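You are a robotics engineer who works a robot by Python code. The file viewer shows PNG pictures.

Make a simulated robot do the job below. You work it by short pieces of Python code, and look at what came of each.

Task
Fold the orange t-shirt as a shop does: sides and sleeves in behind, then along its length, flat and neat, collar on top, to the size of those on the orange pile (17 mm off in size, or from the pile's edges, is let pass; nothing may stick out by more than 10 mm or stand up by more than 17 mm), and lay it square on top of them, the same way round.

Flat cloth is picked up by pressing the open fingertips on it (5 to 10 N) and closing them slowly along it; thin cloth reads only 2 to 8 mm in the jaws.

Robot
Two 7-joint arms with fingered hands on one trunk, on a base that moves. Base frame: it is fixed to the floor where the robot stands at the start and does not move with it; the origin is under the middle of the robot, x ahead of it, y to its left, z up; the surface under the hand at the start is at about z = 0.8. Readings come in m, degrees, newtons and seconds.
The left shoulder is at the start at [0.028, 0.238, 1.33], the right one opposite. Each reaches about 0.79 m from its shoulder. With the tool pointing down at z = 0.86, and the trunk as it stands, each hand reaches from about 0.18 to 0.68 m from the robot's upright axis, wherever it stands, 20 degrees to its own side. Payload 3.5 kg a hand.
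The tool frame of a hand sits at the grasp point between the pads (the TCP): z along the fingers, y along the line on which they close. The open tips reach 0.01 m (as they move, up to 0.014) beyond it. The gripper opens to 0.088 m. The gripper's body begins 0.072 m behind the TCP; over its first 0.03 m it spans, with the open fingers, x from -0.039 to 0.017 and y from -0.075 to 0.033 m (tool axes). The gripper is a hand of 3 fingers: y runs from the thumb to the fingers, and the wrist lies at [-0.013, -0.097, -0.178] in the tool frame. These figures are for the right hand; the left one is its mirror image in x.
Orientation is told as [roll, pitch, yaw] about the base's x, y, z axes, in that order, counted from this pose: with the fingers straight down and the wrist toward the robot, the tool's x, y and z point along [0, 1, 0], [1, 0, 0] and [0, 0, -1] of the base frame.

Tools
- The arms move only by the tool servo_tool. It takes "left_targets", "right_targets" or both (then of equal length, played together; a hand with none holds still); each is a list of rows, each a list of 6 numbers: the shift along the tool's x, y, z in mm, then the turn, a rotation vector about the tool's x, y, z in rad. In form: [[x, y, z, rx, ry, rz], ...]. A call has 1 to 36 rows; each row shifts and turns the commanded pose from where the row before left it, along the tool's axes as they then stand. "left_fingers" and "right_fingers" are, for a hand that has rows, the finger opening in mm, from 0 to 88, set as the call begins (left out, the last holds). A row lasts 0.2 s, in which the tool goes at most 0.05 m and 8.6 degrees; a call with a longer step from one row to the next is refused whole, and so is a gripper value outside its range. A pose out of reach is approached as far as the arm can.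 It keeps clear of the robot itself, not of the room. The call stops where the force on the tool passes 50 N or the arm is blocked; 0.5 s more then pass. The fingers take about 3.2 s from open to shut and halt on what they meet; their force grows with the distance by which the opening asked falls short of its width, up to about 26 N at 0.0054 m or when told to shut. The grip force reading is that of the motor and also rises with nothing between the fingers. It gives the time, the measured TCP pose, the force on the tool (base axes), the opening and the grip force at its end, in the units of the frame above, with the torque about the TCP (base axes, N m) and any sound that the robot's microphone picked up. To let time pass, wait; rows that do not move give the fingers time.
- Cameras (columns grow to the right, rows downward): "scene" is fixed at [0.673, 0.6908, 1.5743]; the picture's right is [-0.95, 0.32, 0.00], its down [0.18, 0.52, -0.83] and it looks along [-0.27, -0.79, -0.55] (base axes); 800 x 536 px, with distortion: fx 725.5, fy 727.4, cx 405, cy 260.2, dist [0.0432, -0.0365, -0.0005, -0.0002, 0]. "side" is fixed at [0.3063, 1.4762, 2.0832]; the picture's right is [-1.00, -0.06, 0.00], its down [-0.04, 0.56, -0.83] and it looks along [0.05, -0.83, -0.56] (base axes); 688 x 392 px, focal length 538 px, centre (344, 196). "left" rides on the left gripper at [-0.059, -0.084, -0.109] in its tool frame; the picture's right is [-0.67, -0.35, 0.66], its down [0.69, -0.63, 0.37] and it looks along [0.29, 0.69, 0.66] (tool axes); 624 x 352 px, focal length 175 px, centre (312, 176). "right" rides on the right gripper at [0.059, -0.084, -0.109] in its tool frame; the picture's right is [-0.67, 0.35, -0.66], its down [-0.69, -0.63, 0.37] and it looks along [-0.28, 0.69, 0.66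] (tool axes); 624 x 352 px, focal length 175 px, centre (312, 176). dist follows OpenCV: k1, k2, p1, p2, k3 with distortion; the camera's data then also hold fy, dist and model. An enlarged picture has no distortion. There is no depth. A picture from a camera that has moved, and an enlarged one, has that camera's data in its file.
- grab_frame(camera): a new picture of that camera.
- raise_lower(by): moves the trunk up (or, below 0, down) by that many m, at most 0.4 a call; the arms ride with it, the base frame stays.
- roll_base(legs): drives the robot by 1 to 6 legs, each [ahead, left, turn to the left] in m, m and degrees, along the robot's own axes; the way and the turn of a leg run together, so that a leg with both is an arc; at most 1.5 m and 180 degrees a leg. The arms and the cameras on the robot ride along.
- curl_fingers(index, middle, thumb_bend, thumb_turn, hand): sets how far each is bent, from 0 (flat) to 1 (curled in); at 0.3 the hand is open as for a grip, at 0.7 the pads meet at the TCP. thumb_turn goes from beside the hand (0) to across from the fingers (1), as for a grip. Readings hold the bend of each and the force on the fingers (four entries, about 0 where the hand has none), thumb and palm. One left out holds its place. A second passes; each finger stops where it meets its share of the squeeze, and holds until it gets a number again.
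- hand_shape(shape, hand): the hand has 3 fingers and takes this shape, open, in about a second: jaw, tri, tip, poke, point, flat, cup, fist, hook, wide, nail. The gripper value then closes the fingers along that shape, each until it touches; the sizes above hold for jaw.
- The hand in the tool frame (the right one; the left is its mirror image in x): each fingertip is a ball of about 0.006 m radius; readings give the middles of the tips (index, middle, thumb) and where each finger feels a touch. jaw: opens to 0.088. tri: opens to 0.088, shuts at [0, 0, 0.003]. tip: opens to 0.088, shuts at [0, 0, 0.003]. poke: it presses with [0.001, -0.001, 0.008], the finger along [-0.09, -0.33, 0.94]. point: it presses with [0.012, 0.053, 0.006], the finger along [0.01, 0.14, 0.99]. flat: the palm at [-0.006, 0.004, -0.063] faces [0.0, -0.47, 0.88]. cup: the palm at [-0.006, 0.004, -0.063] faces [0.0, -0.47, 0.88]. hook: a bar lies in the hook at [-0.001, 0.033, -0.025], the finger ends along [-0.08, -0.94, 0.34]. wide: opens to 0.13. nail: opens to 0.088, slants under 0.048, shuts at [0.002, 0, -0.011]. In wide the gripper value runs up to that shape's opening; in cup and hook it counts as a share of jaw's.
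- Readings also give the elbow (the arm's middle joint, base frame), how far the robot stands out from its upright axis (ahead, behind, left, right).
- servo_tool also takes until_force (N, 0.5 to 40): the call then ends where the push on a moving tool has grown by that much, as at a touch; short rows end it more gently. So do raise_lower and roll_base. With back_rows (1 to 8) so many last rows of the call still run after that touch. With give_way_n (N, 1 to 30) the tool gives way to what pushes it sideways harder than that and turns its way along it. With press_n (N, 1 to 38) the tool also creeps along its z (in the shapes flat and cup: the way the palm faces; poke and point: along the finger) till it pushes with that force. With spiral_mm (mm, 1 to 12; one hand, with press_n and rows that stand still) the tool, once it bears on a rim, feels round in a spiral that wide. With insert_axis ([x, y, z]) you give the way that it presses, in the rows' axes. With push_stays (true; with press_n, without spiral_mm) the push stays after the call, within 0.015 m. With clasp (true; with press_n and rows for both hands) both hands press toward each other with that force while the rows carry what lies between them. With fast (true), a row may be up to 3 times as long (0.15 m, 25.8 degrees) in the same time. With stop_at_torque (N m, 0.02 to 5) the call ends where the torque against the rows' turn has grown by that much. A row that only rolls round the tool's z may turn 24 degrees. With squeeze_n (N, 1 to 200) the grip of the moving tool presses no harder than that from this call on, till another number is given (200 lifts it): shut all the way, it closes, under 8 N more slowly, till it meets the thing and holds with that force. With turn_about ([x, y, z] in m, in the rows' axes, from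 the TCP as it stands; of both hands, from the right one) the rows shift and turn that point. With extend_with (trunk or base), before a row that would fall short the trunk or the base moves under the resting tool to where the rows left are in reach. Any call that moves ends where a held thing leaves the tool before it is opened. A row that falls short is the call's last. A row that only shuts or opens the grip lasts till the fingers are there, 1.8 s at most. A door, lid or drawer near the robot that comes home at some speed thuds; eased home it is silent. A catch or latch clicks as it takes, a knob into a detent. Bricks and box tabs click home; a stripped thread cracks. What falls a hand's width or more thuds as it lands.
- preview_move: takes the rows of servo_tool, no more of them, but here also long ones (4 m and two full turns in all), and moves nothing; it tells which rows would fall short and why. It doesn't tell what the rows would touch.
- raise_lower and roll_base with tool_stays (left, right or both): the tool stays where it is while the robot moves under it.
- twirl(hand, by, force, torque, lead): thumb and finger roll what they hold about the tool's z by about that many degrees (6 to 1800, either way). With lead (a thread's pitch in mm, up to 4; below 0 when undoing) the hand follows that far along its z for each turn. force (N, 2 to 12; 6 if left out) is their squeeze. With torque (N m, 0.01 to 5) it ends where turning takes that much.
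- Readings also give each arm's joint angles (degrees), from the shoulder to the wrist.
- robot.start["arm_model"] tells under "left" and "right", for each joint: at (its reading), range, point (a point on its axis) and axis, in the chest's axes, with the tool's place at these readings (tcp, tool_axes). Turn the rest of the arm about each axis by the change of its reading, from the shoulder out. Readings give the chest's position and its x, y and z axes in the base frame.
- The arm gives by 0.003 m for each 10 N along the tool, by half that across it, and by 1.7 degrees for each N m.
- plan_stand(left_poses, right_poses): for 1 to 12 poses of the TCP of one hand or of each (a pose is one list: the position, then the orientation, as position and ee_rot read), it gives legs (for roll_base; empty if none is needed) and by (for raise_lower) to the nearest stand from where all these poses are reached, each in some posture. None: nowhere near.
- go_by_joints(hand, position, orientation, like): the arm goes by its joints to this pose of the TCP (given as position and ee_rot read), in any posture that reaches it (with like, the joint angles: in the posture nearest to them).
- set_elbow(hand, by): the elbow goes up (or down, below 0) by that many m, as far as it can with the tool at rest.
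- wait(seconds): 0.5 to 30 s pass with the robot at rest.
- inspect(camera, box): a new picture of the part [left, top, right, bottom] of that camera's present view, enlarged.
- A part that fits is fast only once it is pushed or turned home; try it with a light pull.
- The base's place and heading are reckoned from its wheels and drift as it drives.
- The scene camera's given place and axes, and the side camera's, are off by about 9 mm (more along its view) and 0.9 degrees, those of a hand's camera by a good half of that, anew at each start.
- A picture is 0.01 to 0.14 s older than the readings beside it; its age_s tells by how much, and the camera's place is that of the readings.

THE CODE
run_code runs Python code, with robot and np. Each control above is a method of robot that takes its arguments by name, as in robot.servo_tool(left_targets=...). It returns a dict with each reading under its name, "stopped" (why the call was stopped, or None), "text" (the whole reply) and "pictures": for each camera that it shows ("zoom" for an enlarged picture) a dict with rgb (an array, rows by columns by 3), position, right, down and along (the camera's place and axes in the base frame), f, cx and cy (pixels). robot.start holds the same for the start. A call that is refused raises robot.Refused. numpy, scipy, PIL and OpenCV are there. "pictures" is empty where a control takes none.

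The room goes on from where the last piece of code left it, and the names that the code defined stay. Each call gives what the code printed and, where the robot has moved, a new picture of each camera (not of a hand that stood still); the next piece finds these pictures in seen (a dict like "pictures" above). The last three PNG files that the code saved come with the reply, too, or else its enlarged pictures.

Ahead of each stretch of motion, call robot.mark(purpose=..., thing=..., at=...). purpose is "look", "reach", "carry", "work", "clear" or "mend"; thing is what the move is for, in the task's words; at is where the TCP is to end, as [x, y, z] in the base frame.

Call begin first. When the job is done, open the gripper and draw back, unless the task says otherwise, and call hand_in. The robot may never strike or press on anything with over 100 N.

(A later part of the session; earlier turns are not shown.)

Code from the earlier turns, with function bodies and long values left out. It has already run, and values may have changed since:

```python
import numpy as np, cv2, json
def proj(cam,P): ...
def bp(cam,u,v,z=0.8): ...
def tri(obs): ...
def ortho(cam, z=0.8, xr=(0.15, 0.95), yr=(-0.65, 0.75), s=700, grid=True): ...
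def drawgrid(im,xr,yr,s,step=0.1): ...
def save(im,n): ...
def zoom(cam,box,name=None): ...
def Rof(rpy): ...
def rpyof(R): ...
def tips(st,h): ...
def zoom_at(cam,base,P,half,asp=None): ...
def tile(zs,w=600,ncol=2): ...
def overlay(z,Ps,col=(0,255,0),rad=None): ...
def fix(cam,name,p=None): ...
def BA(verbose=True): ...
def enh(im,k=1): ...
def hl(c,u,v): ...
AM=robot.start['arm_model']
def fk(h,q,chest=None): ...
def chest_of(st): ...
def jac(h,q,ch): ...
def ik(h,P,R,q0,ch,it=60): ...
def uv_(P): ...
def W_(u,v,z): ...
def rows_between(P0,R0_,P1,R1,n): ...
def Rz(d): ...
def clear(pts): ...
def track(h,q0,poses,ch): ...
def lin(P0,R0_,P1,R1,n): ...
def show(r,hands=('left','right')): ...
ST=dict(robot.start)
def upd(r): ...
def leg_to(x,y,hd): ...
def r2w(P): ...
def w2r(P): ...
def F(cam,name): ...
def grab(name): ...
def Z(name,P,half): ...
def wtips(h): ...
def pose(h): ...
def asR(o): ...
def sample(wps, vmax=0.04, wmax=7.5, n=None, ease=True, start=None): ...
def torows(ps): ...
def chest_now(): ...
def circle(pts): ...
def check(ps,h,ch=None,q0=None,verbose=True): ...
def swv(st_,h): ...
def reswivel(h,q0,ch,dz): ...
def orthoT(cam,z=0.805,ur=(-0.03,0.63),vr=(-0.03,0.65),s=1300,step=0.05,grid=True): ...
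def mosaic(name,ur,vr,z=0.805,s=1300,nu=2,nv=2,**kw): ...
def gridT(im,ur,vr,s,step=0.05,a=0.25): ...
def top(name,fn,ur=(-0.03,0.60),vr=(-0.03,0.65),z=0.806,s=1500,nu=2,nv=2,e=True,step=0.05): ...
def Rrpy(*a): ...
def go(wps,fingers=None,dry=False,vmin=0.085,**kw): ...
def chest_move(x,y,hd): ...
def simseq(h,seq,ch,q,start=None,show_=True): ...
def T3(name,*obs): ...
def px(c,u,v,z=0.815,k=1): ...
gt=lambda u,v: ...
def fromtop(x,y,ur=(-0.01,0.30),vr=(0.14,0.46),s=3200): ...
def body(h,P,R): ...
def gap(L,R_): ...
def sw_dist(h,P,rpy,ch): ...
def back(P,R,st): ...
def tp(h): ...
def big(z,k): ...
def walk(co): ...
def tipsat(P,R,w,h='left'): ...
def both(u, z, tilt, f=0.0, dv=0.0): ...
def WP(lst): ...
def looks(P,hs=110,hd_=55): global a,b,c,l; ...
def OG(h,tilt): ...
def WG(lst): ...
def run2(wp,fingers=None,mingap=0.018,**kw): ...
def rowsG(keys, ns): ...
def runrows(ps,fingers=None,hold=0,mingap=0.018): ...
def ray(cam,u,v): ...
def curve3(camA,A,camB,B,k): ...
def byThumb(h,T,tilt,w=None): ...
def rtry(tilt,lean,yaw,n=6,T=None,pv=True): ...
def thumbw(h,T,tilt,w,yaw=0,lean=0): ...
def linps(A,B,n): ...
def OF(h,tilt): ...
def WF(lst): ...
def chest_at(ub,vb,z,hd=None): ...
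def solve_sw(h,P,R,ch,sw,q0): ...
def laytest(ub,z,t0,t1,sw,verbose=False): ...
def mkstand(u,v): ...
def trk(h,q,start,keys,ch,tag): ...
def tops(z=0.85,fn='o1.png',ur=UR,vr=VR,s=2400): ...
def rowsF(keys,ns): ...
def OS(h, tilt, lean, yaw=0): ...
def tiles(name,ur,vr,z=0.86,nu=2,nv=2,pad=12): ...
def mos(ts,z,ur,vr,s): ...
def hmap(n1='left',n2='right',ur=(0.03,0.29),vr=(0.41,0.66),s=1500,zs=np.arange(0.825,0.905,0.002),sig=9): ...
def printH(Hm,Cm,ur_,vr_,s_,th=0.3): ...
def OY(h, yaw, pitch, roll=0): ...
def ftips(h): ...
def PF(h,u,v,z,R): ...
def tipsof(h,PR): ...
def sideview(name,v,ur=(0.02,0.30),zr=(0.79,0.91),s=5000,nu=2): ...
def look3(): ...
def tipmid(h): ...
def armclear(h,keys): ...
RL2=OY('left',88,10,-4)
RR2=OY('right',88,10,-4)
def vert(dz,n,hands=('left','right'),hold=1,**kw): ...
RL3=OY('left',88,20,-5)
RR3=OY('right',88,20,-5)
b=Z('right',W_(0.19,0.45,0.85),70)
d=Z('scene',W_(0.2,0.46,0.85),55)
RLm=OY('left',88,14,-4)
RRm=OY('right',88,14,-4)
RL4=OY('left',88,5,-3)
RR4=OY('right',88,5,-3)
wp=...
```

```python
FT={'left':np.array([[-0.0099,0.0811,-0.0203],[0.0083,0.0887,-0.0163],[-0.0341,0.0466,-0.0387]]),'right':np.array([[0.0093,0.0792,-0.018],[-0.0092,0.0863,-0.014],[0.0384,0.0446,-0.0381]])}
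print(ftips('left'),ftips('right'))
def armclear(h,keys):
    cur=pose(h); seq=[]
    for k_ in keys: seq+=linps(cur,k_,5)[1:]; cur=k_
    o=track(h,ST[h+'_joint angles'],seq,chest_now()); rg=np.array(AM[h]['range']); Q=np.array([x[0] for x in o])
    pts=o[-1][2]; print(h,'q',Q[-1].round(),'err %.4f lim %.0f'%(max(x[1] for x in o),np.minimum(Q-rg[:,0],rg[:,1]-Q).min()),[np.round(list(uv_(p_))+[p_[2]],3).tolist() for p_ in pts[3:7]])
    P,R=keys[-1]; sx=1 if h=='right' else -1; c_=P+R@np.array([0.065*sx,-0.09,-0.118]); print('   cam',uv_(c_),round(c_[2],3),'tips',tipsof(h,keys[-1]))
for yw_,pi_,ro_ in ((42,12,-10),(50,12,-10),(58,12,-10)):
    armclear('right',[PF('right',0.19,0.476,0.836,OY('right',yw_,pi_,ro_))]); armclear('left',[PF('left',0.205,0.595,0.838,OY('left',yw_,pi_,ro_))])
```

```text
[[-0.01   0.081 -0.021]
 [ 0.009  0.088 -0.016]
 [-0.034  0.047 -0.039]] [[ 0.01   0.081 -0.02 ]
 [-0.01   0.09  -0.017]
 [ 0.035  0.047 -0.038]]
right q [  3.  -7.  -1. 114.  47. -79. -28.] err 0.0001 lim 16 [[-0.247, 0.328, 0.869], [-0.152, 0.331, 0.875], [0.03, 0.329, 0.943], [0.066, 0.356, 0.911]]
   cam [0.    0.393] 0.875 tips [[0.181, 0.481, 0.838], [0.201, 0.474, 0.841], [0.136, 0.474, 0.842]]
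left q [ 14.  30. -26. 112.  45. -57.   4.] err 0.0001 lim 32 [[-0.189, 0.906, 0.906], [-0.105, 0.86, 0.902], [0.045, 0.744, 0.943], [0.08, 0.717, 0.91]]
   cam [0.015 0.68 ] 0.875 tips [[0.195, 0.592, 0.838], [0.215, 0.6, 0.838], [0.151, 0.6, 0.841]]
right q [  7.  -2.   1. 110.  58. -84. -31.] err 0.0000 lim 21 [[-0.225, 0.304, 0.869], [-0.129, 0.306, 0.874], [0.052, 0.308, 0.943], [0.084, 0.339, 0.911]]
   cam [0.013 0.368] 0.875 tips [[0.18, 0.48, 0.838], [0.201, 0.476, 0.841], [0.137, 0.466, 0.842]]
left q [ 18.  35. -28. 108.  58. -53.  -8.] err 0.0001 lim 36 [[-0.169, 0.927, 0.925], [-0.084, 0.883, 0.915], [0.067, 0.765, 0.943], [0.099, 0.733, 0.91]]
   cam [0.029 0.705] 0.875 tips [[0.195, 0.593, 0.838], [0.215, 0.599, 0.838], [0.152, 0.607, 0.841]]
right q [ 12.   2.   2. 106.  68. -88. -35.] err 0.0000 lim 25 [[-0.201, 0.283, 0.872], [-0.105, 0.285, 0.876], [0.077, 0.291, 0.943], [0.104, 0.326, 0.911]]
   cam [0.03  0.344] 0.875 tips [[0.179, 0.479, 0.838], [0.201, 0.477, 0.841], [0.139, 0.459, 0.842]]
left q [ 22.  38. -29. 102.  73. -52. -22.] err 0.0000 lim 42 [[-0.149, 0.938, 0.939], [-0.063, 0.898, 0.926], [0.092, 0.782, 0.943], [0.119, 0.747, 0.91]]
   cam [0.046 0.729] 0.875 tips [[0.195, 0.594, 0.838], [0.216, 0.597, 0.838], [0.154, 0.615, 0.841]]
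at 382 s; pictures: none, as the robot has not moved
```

```python
robot.mark(purpose='work',thing='sides of the lower half of the orange t-shirt (tuck in)',at=PF('right',0.19,0.476,0.842,OY('right',54,12,-10))[0].round(3).tolist())
A_=lambda h,u_,v_,z_,yw,pi=12,ro=-10: PF(h,u_,v_,z_,OY(h,yw,pi,ro))
wp={'left':[A_('left',0.21,0.63,0.90,64,9,-6),A_('left',0.205,0.645,0.868,45)],
    'right':[A_('right',0.185,0.44,0.894,66,9,-6),A_('right',0.19,0.421,0.866,48)]}
r=run2(wp,vmax=0.025,wmax=6)
print(tp('left'),tp('right'))
tops(0.84,'o3.png')
wp={'left':[A_('left',0.205,0.633,0.852,45),A_('left',0.205,0.616,0.844,46),A_('left',0.205,0.595,0.843,48)],
    'right':[A_('right',0.19,0.433,0.849,48),A_('right',0.19,0.452,0.841,50),A_('right',0.19,0.475,0.840,54)]}
r=run2(wp,vmax=0.006,wmax=4)
print(tp('left'),tp('right'))
save(np.vstack([sideview('left',0.622),sideview('right',0.445)]),'o1.png')
d=Z('scene',W_(0.16,0.53,0.84),115); save(big(d,1.8),'o2.png')
```

```text
right rows 10 maxerr 0.0001 end q [  8.   4.   6. 116.  67. -90. -25.] elbow [-0.008 -0.079  0.87 ] min elbow v 0.223 worst-case v 0.041 swivel end 5
left rows 10 maxerr 0.0000 end q [ 14.  41. -22. 114.  59. -55.  -1.] elbow [0.087 0.607 0.941] min elbow v 0.907 worst-case v 0.558 swivel end -51
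gap 0.175 every row is in reach
t 384.2 stopped None base [-0.0706, 0.1899, -4.8] chest [-0.064, 0.1896, 1.1729]
left [0.4063, 0.3257, 0.8278] [10.1, -15.8, -54.8] F [1.4, -1.7, 0.4] w 0.0806 g 0.1 ff [0.0, 0.0, 0.1, 0.1, 0.0, 0.0] q [13.5, 40.0, -20.7, 114.5, 60.3, -56.5, -2.9] el [0.079, 0.6, 0.937] el_v 0.951
right [0.3639, -0.0194, 0.8291] [-9.8, -15.6, 47.8] F [1.3, -0.6, -0.6] w 0.0806 g 0.0 ff [0.0, 0.0, 0.0, 0.0, 0.0, 0.1] q [7.4, 11.8, 0.7, 115.9, 67.1, -84.3, -21.1] el [-0.015, -0.117, 0.875] el_v 0.228
   left joints allow a turn about the tool's z of : [310.0, -70.0]
   right joints allow a turn about the tool's z of : [30.0, -300.0]
   stops so far : 1
[[0.1957, 0.6431, 0.8685], [0.2154, 0.6506, 0.8686], [0.1514, 0.6537, 0.8714]] [[0.18, 0.4259, 0.8686], [0.2013, 0.4209, 0.8713], [0.1365, 0.4136, 0.8723]]
right rows 13 maxerr 0.0001 end q [ 10.   8.  -4. 108.  64. -80. -29.] elbow [ 0.003 -0.093  0.873] min elbow v 0.233 worst-case v 0.044 swivel end 10
left rows 13 maxerr 0.0001 end q [ 16.  33. -26. 109.  55. -56.  -5.] elbow [0.094 0.567 0.918] min elbow v 0.919 worst-case v 0.543 swivel end -42
gap 0.184 every row is in reach
t 387.4 stopped None base [-0.0706, 0.1899, -4.8] chest [-0.064, 0.1894, 1.1725]
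left [0.4042, 0.2766, 0.8026] [10.1, -16.1, -57.7] F [2.0, 0.1, 2.0] w 0.0806 g 0.0 ff [0.0, 0.0, 0.0, 0.0, 0.1, 0.1] q [16.0, 33.3, -26.1, 110.0, 54.8, -54.8, -4.6] el [0.089, 0.567, 0.918] el_v 0.919
right [0.3743, 0.028, 0.8025] [-10.5, -15.6, 53.9] F [-0.4, -1.2, -1.2] w 0.0806 g 0.0 ff [0.1, 0.0, 0.0, 0.0, 0.0, 0.0] q [10.3, 14.9, -9.5, 109.5, 64.4, -74.3, -24.5] el [0.0, -0.1281, 0.879] el_v 0.219
   left joints allow a turn about the tool's z of : [310.0, -60.0]
   right joints allow a turn about the tool's z of : [40.0, -310.0]
   stops so far : 1
[[0.1945, 0.5924, 0.8437], [0.2144, 0.5989, 0.8438], [0.1507, 0.6052, 0.8464]] [[0.1789, 0.4774, 0.8418], [0.2005, 0.4746, 0.8448], [0.1369, 0.4606, 0.8453]]
at 389 s; pictures: scene, right, left, side, o3.png, o1.png, o2.png
```

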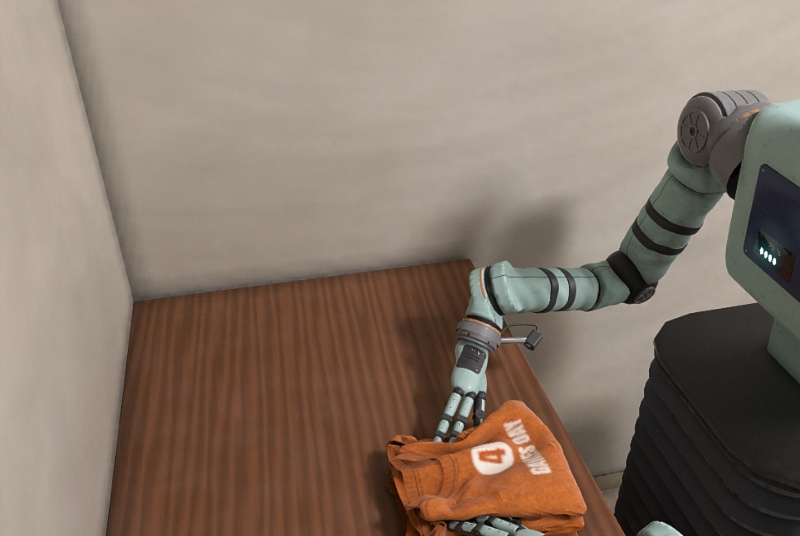

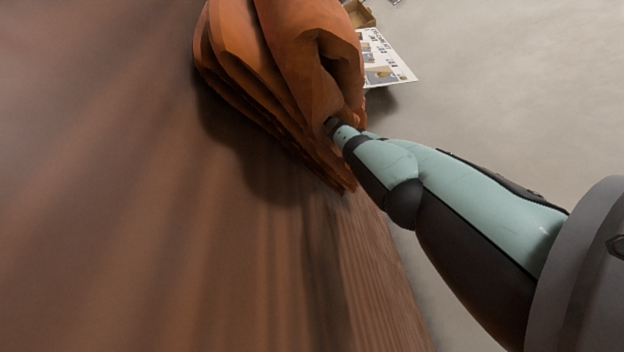

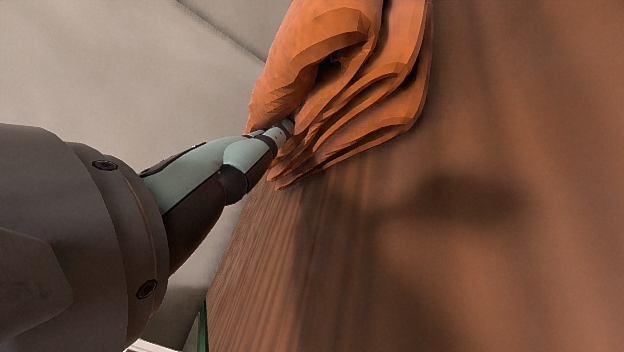

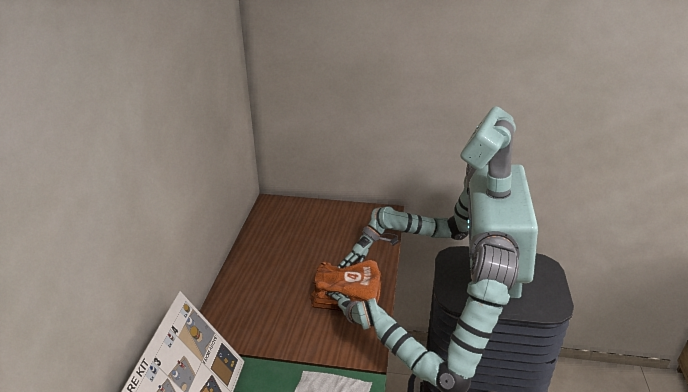

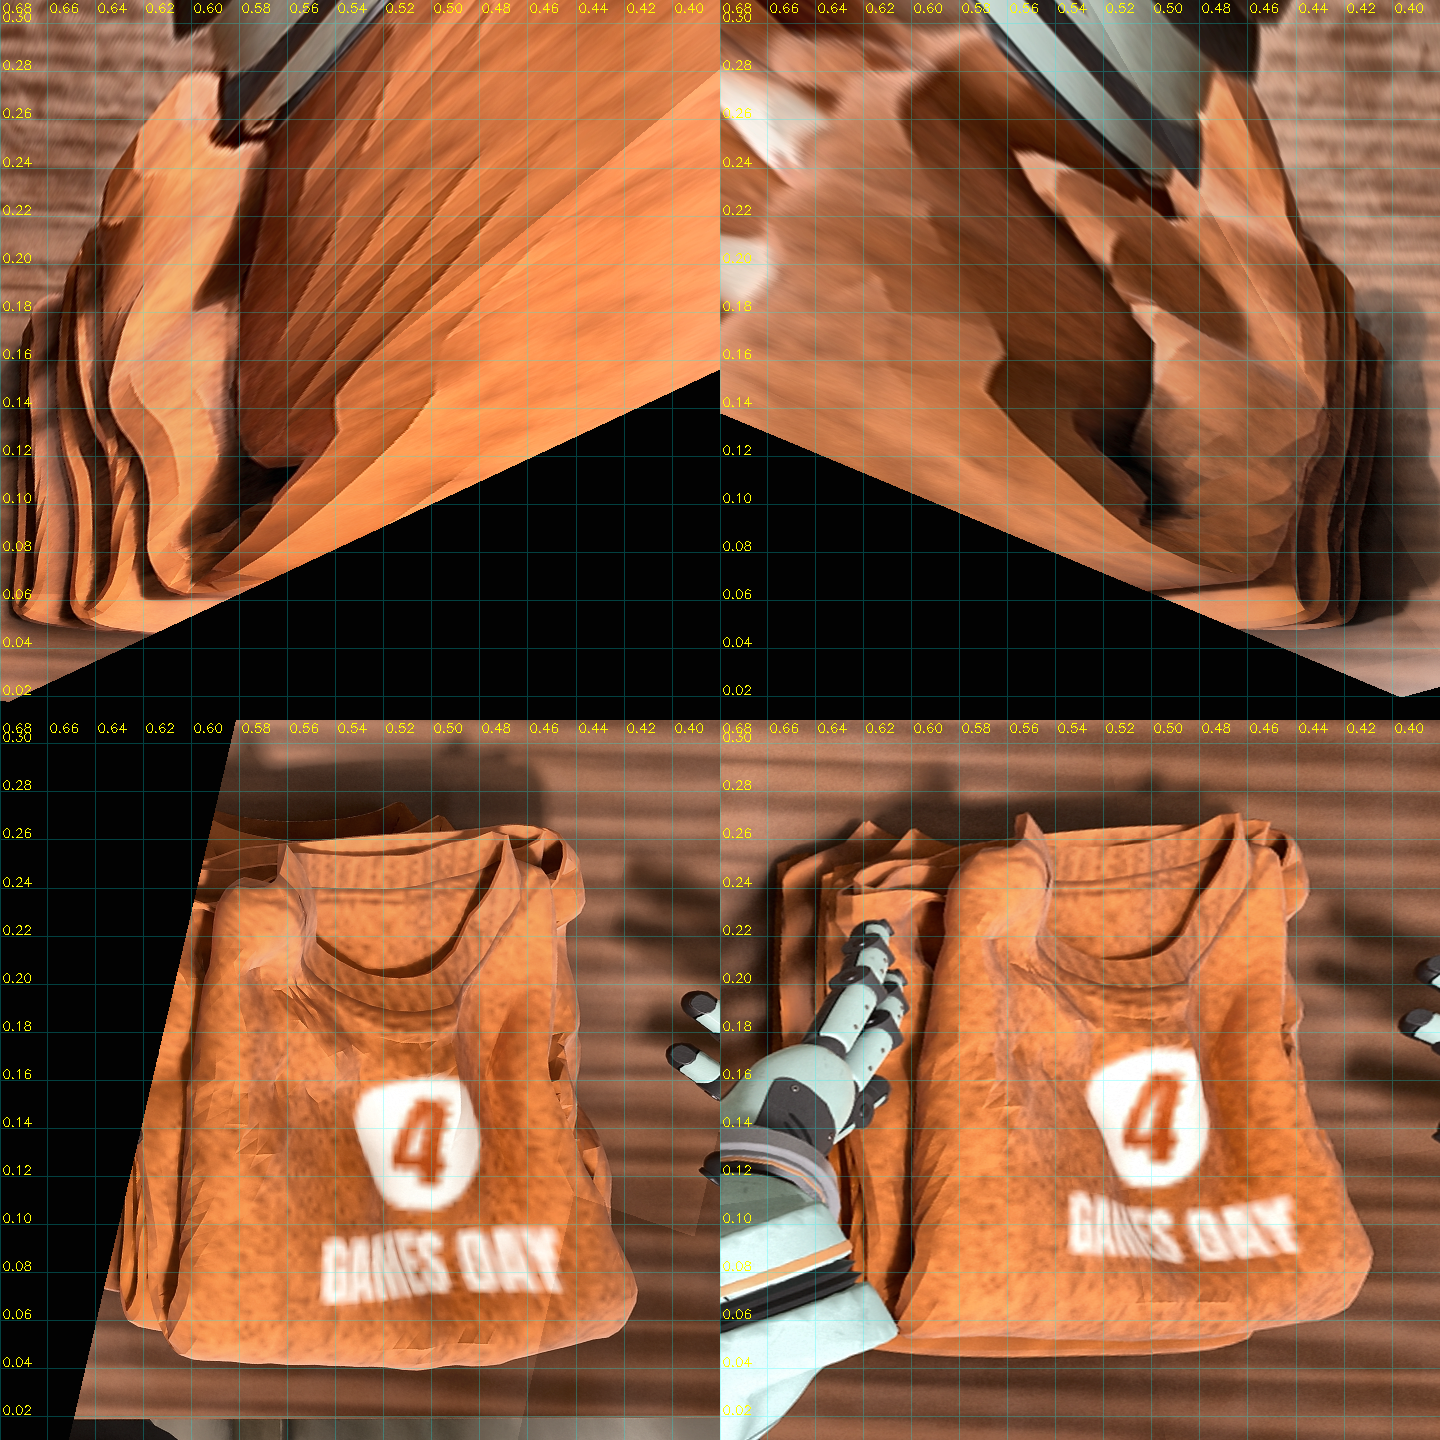

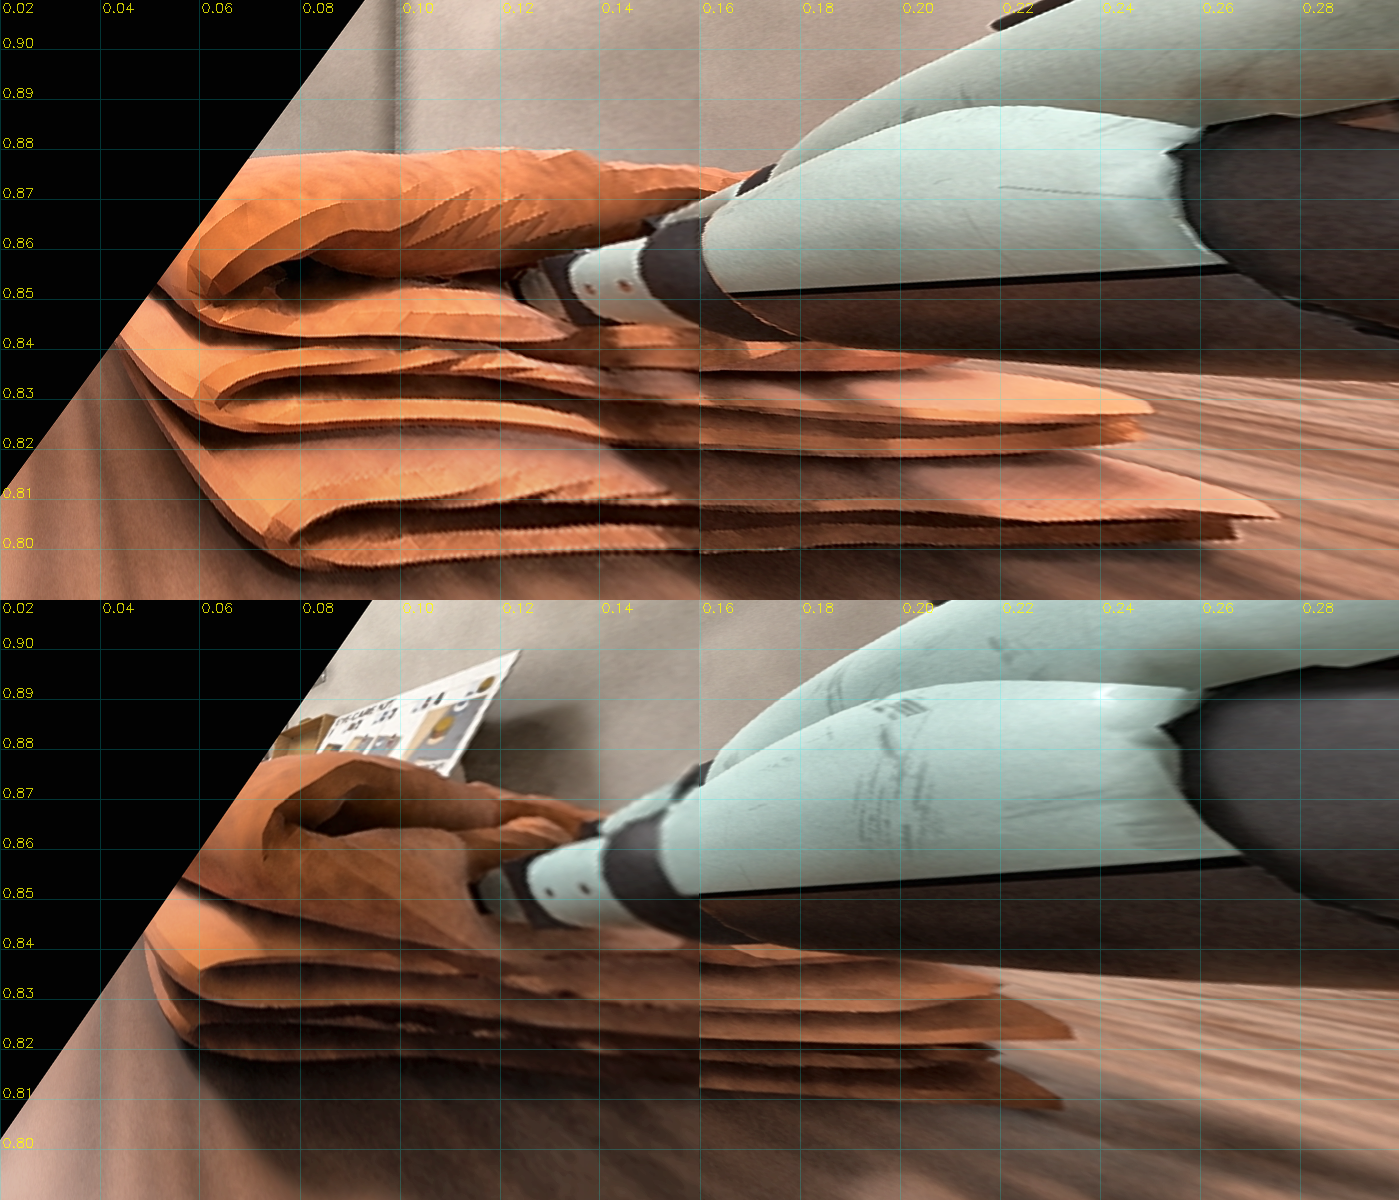

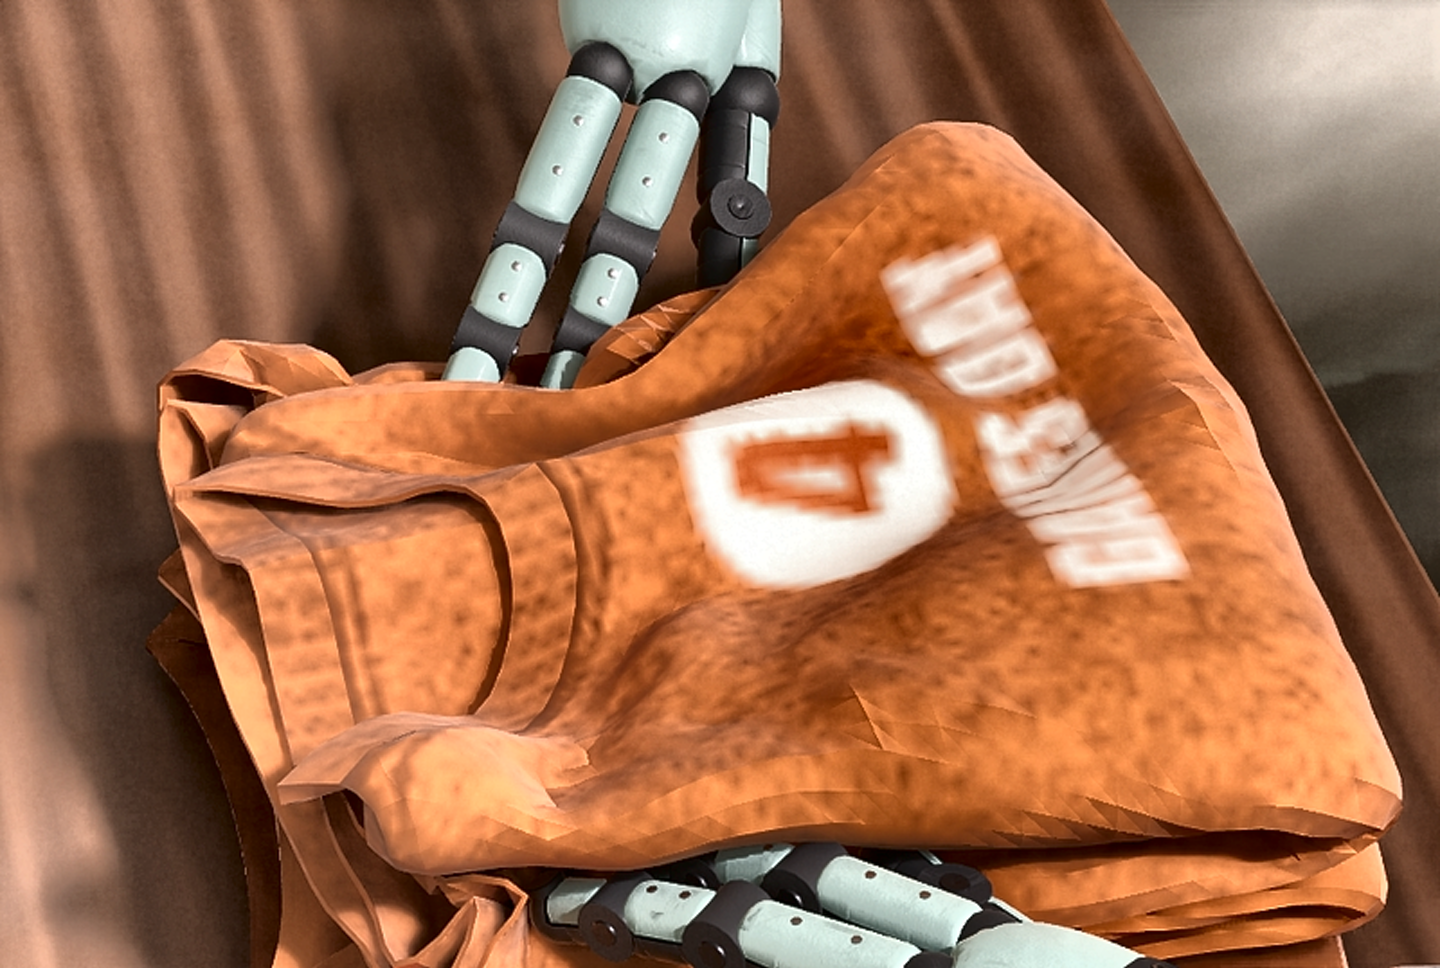

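```python
r=vert(-0.014,4,hold=3,until_force=7)
print(ST['left_fingertips'],ST['right_fingertips'])
look3()
```

```text
t 393.2 stopped None base [-0.0706, 0.1899, -4.8] chest [-0.0647, 0.1894, 1.1726]
left [0.404, 0.2768, 0.7905] [10.0, -16.1, -57.6] F [1.8, 0.1, 6.1] w 0.0806 g 0.0 ff [0.1, 0.0, 0.1, 0.1, 0.0, 0.1] q [15.6, 32.9, -26.8, 108.1, 54.3, -52.6, -6.5] el [0.087, 0.565, 0.916] el_v 0.917
right [0.3748, 0.0286, 0.7897] [-10.4, -16.1, 53.9] F [-0.5, -0.8, 3.0] w 0.0 g 0.0 ff [0.1, 0.1, 0.0, 0.0, 0.0, 0.0] q [9.7, 14.6, -9.8, 107.2, 64.2, -71.4, -27.7] el [-0.003, -0.126, 0.878] el_v 0.22
   left_mean force : [1.63, 0.18, 6.28]
   right_mean force : [-0.29, -0.68, 3.16]
   left joints allow a turn about the tool's z of : [310.0, -50.0]
   right joints allow a turn about the tool's z of : [40.0, -310.0]
   stops so far : 1
[[0.1944, 0.5927, 0.8316], [0.2145, 0.5973, 0.8329], [0.1513, 0.6044, 0.8355]] [[0.18, 0.4773, 0.8306], [0.2, 0.4741, 0.8301], [0.1381, 0.4608, 0.835]]
[[-0.0097, 0.0811, -0.0214], [0.0086, 0.0896, -0.017], [-0.034, 0.0481, -0.0395]] [[0.009, 0.0811, -0.0211], [-0.009, 0.0883, -0.0152], [0.0333, 0.048, -0.04]]
at 394 s; pictures: scene, right, left, side, o1.png, o2.png, o3.png
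```

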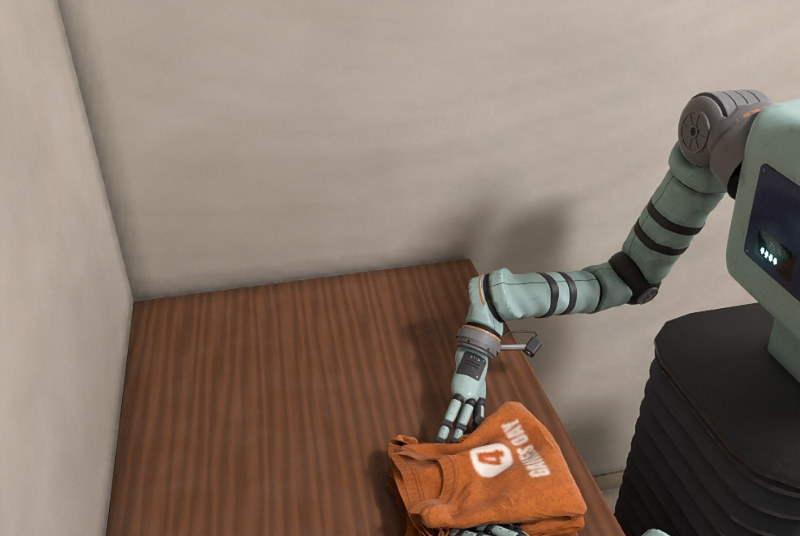

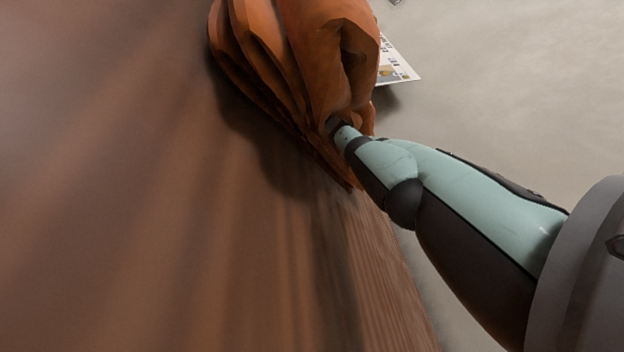

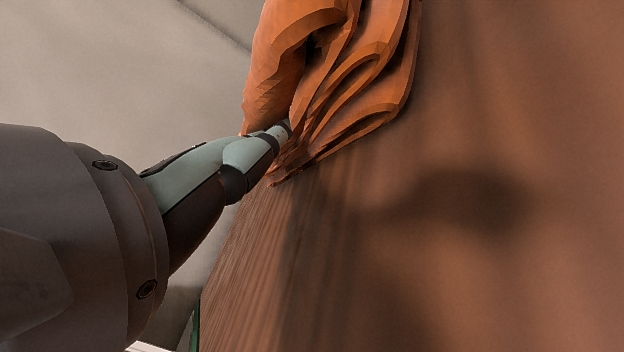

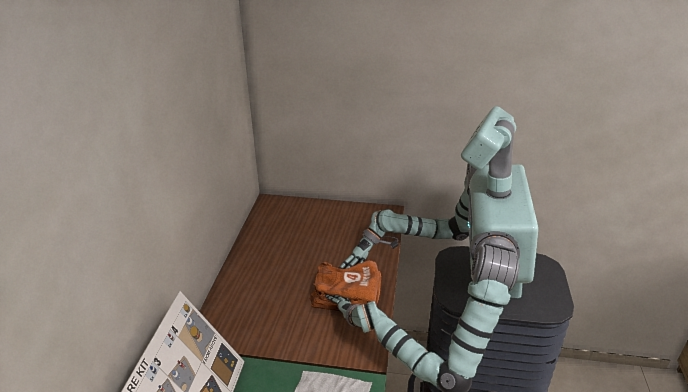

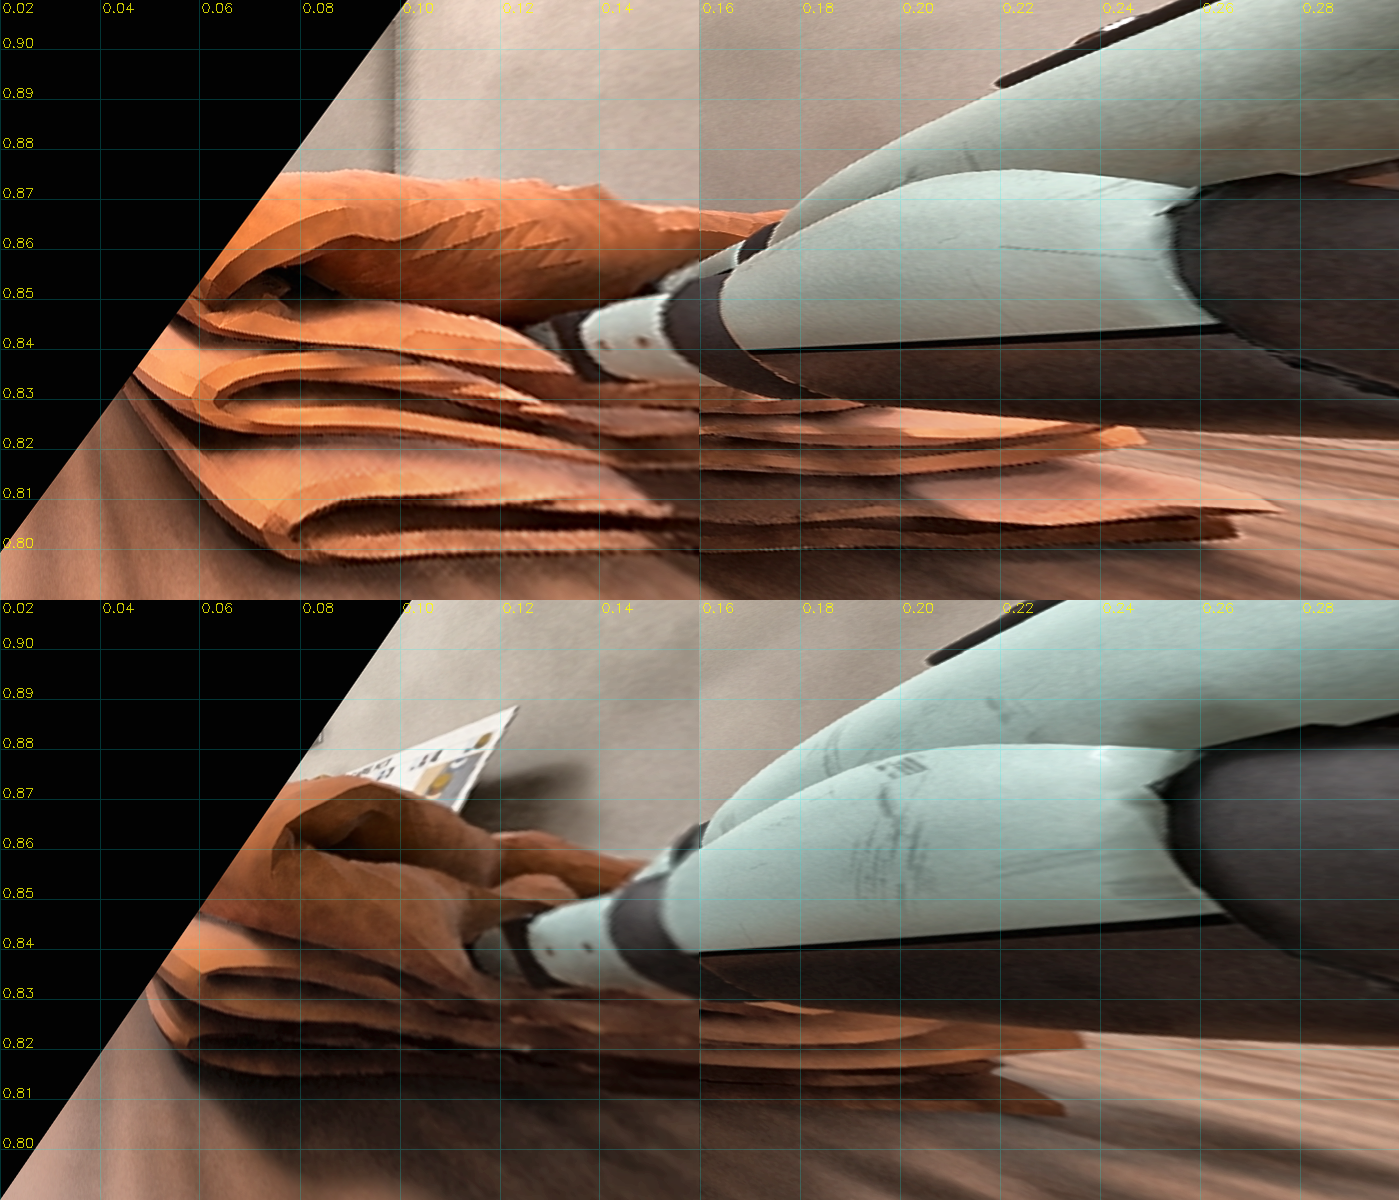

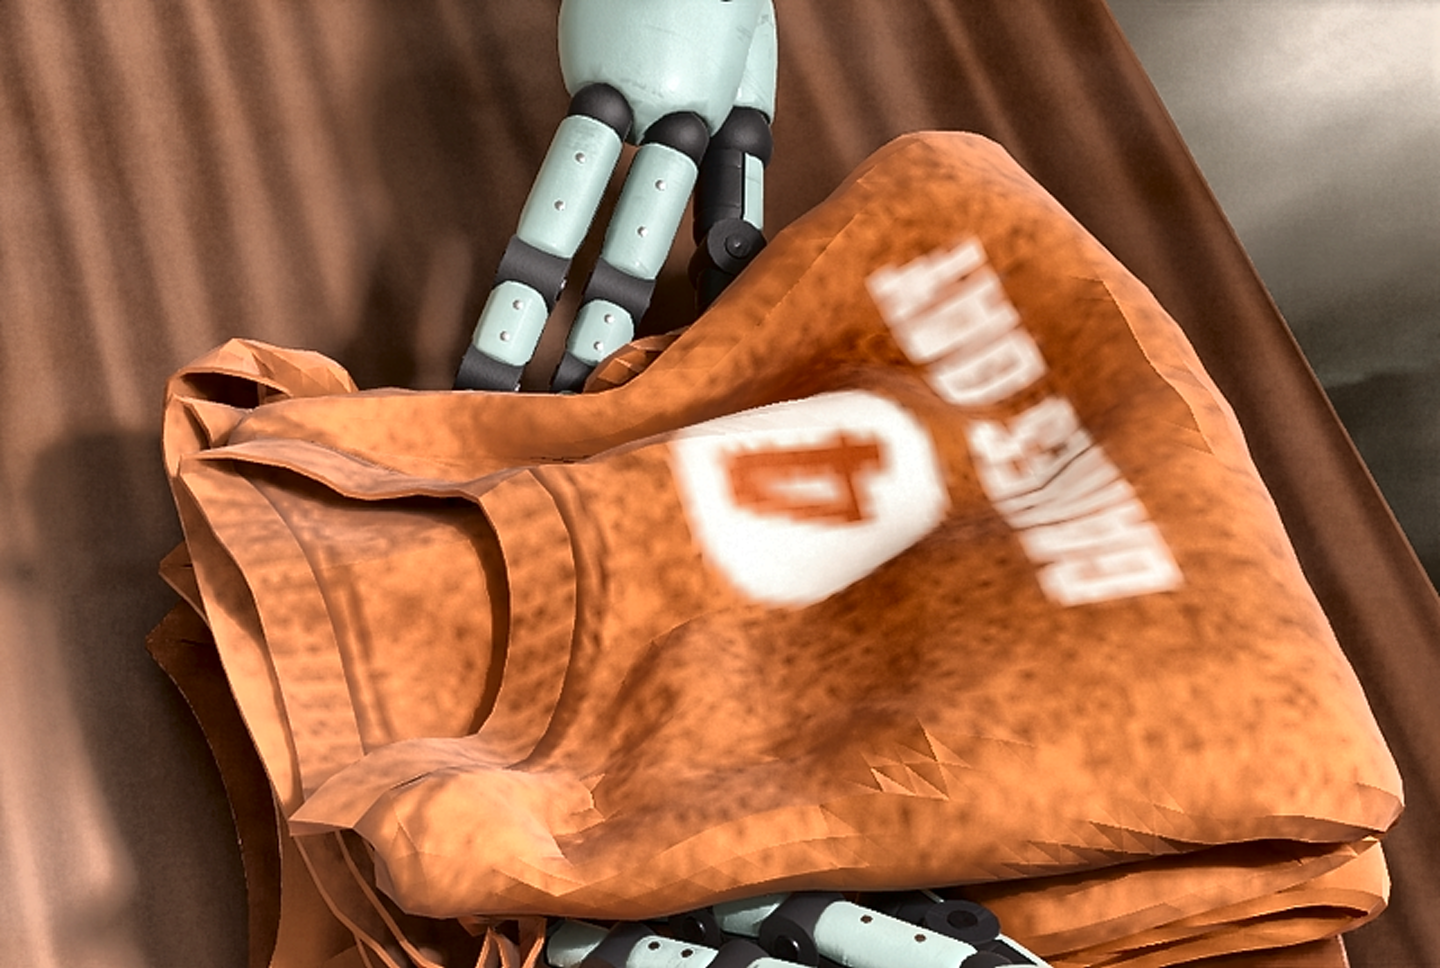

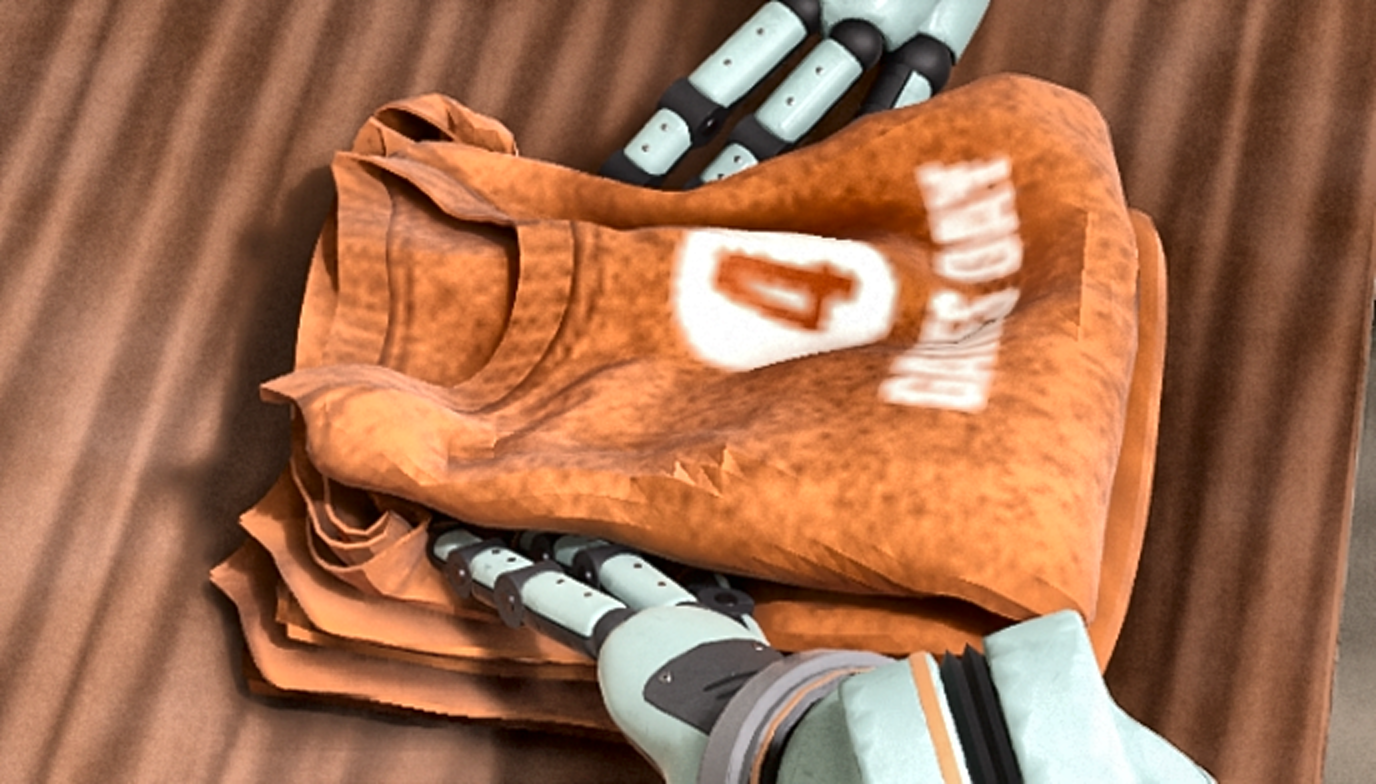

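```python
wp={'left':[A_('left',0.205,0.595,0.850,48),A_('left',0.205,0.597,0.864,48,15),A_('left',0.205,0.612,0.868,48,16),A_('left',0.205,0.624,0.870,48,16)],
    'right':[A_('right',0.19,0.476,0.848,54),A_('right',0.19,0.474,0.861,53,15),A_('right',0.19,0.459,0.865,52,16),A_('right',0.19,0.447,0.867,51,16)]}
r=run2(wp,vmax=0.007,wmax=4)
print(tp('left'),tp('right'))
look3()
```

```text
right rows 12 maxerr 0.0002 end q [ 12.  19.  -8. 115.  66. -84. -13.] elbow [ 0.012 -0.146  0.887] min elbow v 0.202 worst-case v 0.055 swivel end 22
left rows 12 maxerr 0.0001 end q [ 19.  39. -24. 114.  63. -64.   1.] elbow [0.108 0.593 0.941] min elbow v 0.919 worst-case v 0.536 swivel end -48
gap 0.183 every row is in reach
t 396.4 stopped None base [-0.0706, 0.1899, -4.8] chest [-0.0634, 0.1894, 1.172]
left [0.4065, 0.3077, 0.8337] [10.0, -11.5, -58.1] F [0.9, -2.1, 1.0] w 0.0806 g 0.1 ff [0.0, 0.0, 0.1, 0.1, 0.0, 0.1] q [18.7, 39.5, -23.5, 114.4, 62.7, -64.5, 0.9] el [0.105, 0.592, 0.94] el_v 0.945
right [0.3684, 0.002, 0.8338] [-9.7, -11.0, 51.1] F [-0.1, -0.9, 0.8] w 0.0 g 0.1 ff [0.1, 0.0, 0.0, 0.1, 0.0, 0.0] q [12.5, 18.9, -7.8, 115.6, 66.3, -85.2, -11.7] el [0.011, -0.149, 0.886] el_v 0.199
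   left joints allow a turn about the tool's z of : [250.0, -80.0]
   right joints allow a turn about the tool's z of : [50.0, -250.0]
   stops so far : 1
[[0.1944, 0.6212, 0.8675], [0.2153, 0.6256, 0.8685], [0.1539, 0.6331, 0.875]] [[0.1797, 0.451, 0.8647], [0.2007, 0.4473, 0.8695], [0.1382, 0.4373, 0.8758]]
at 397 s; pictures: scene, right, left, side, o1.png, o2.png, o3.png
```

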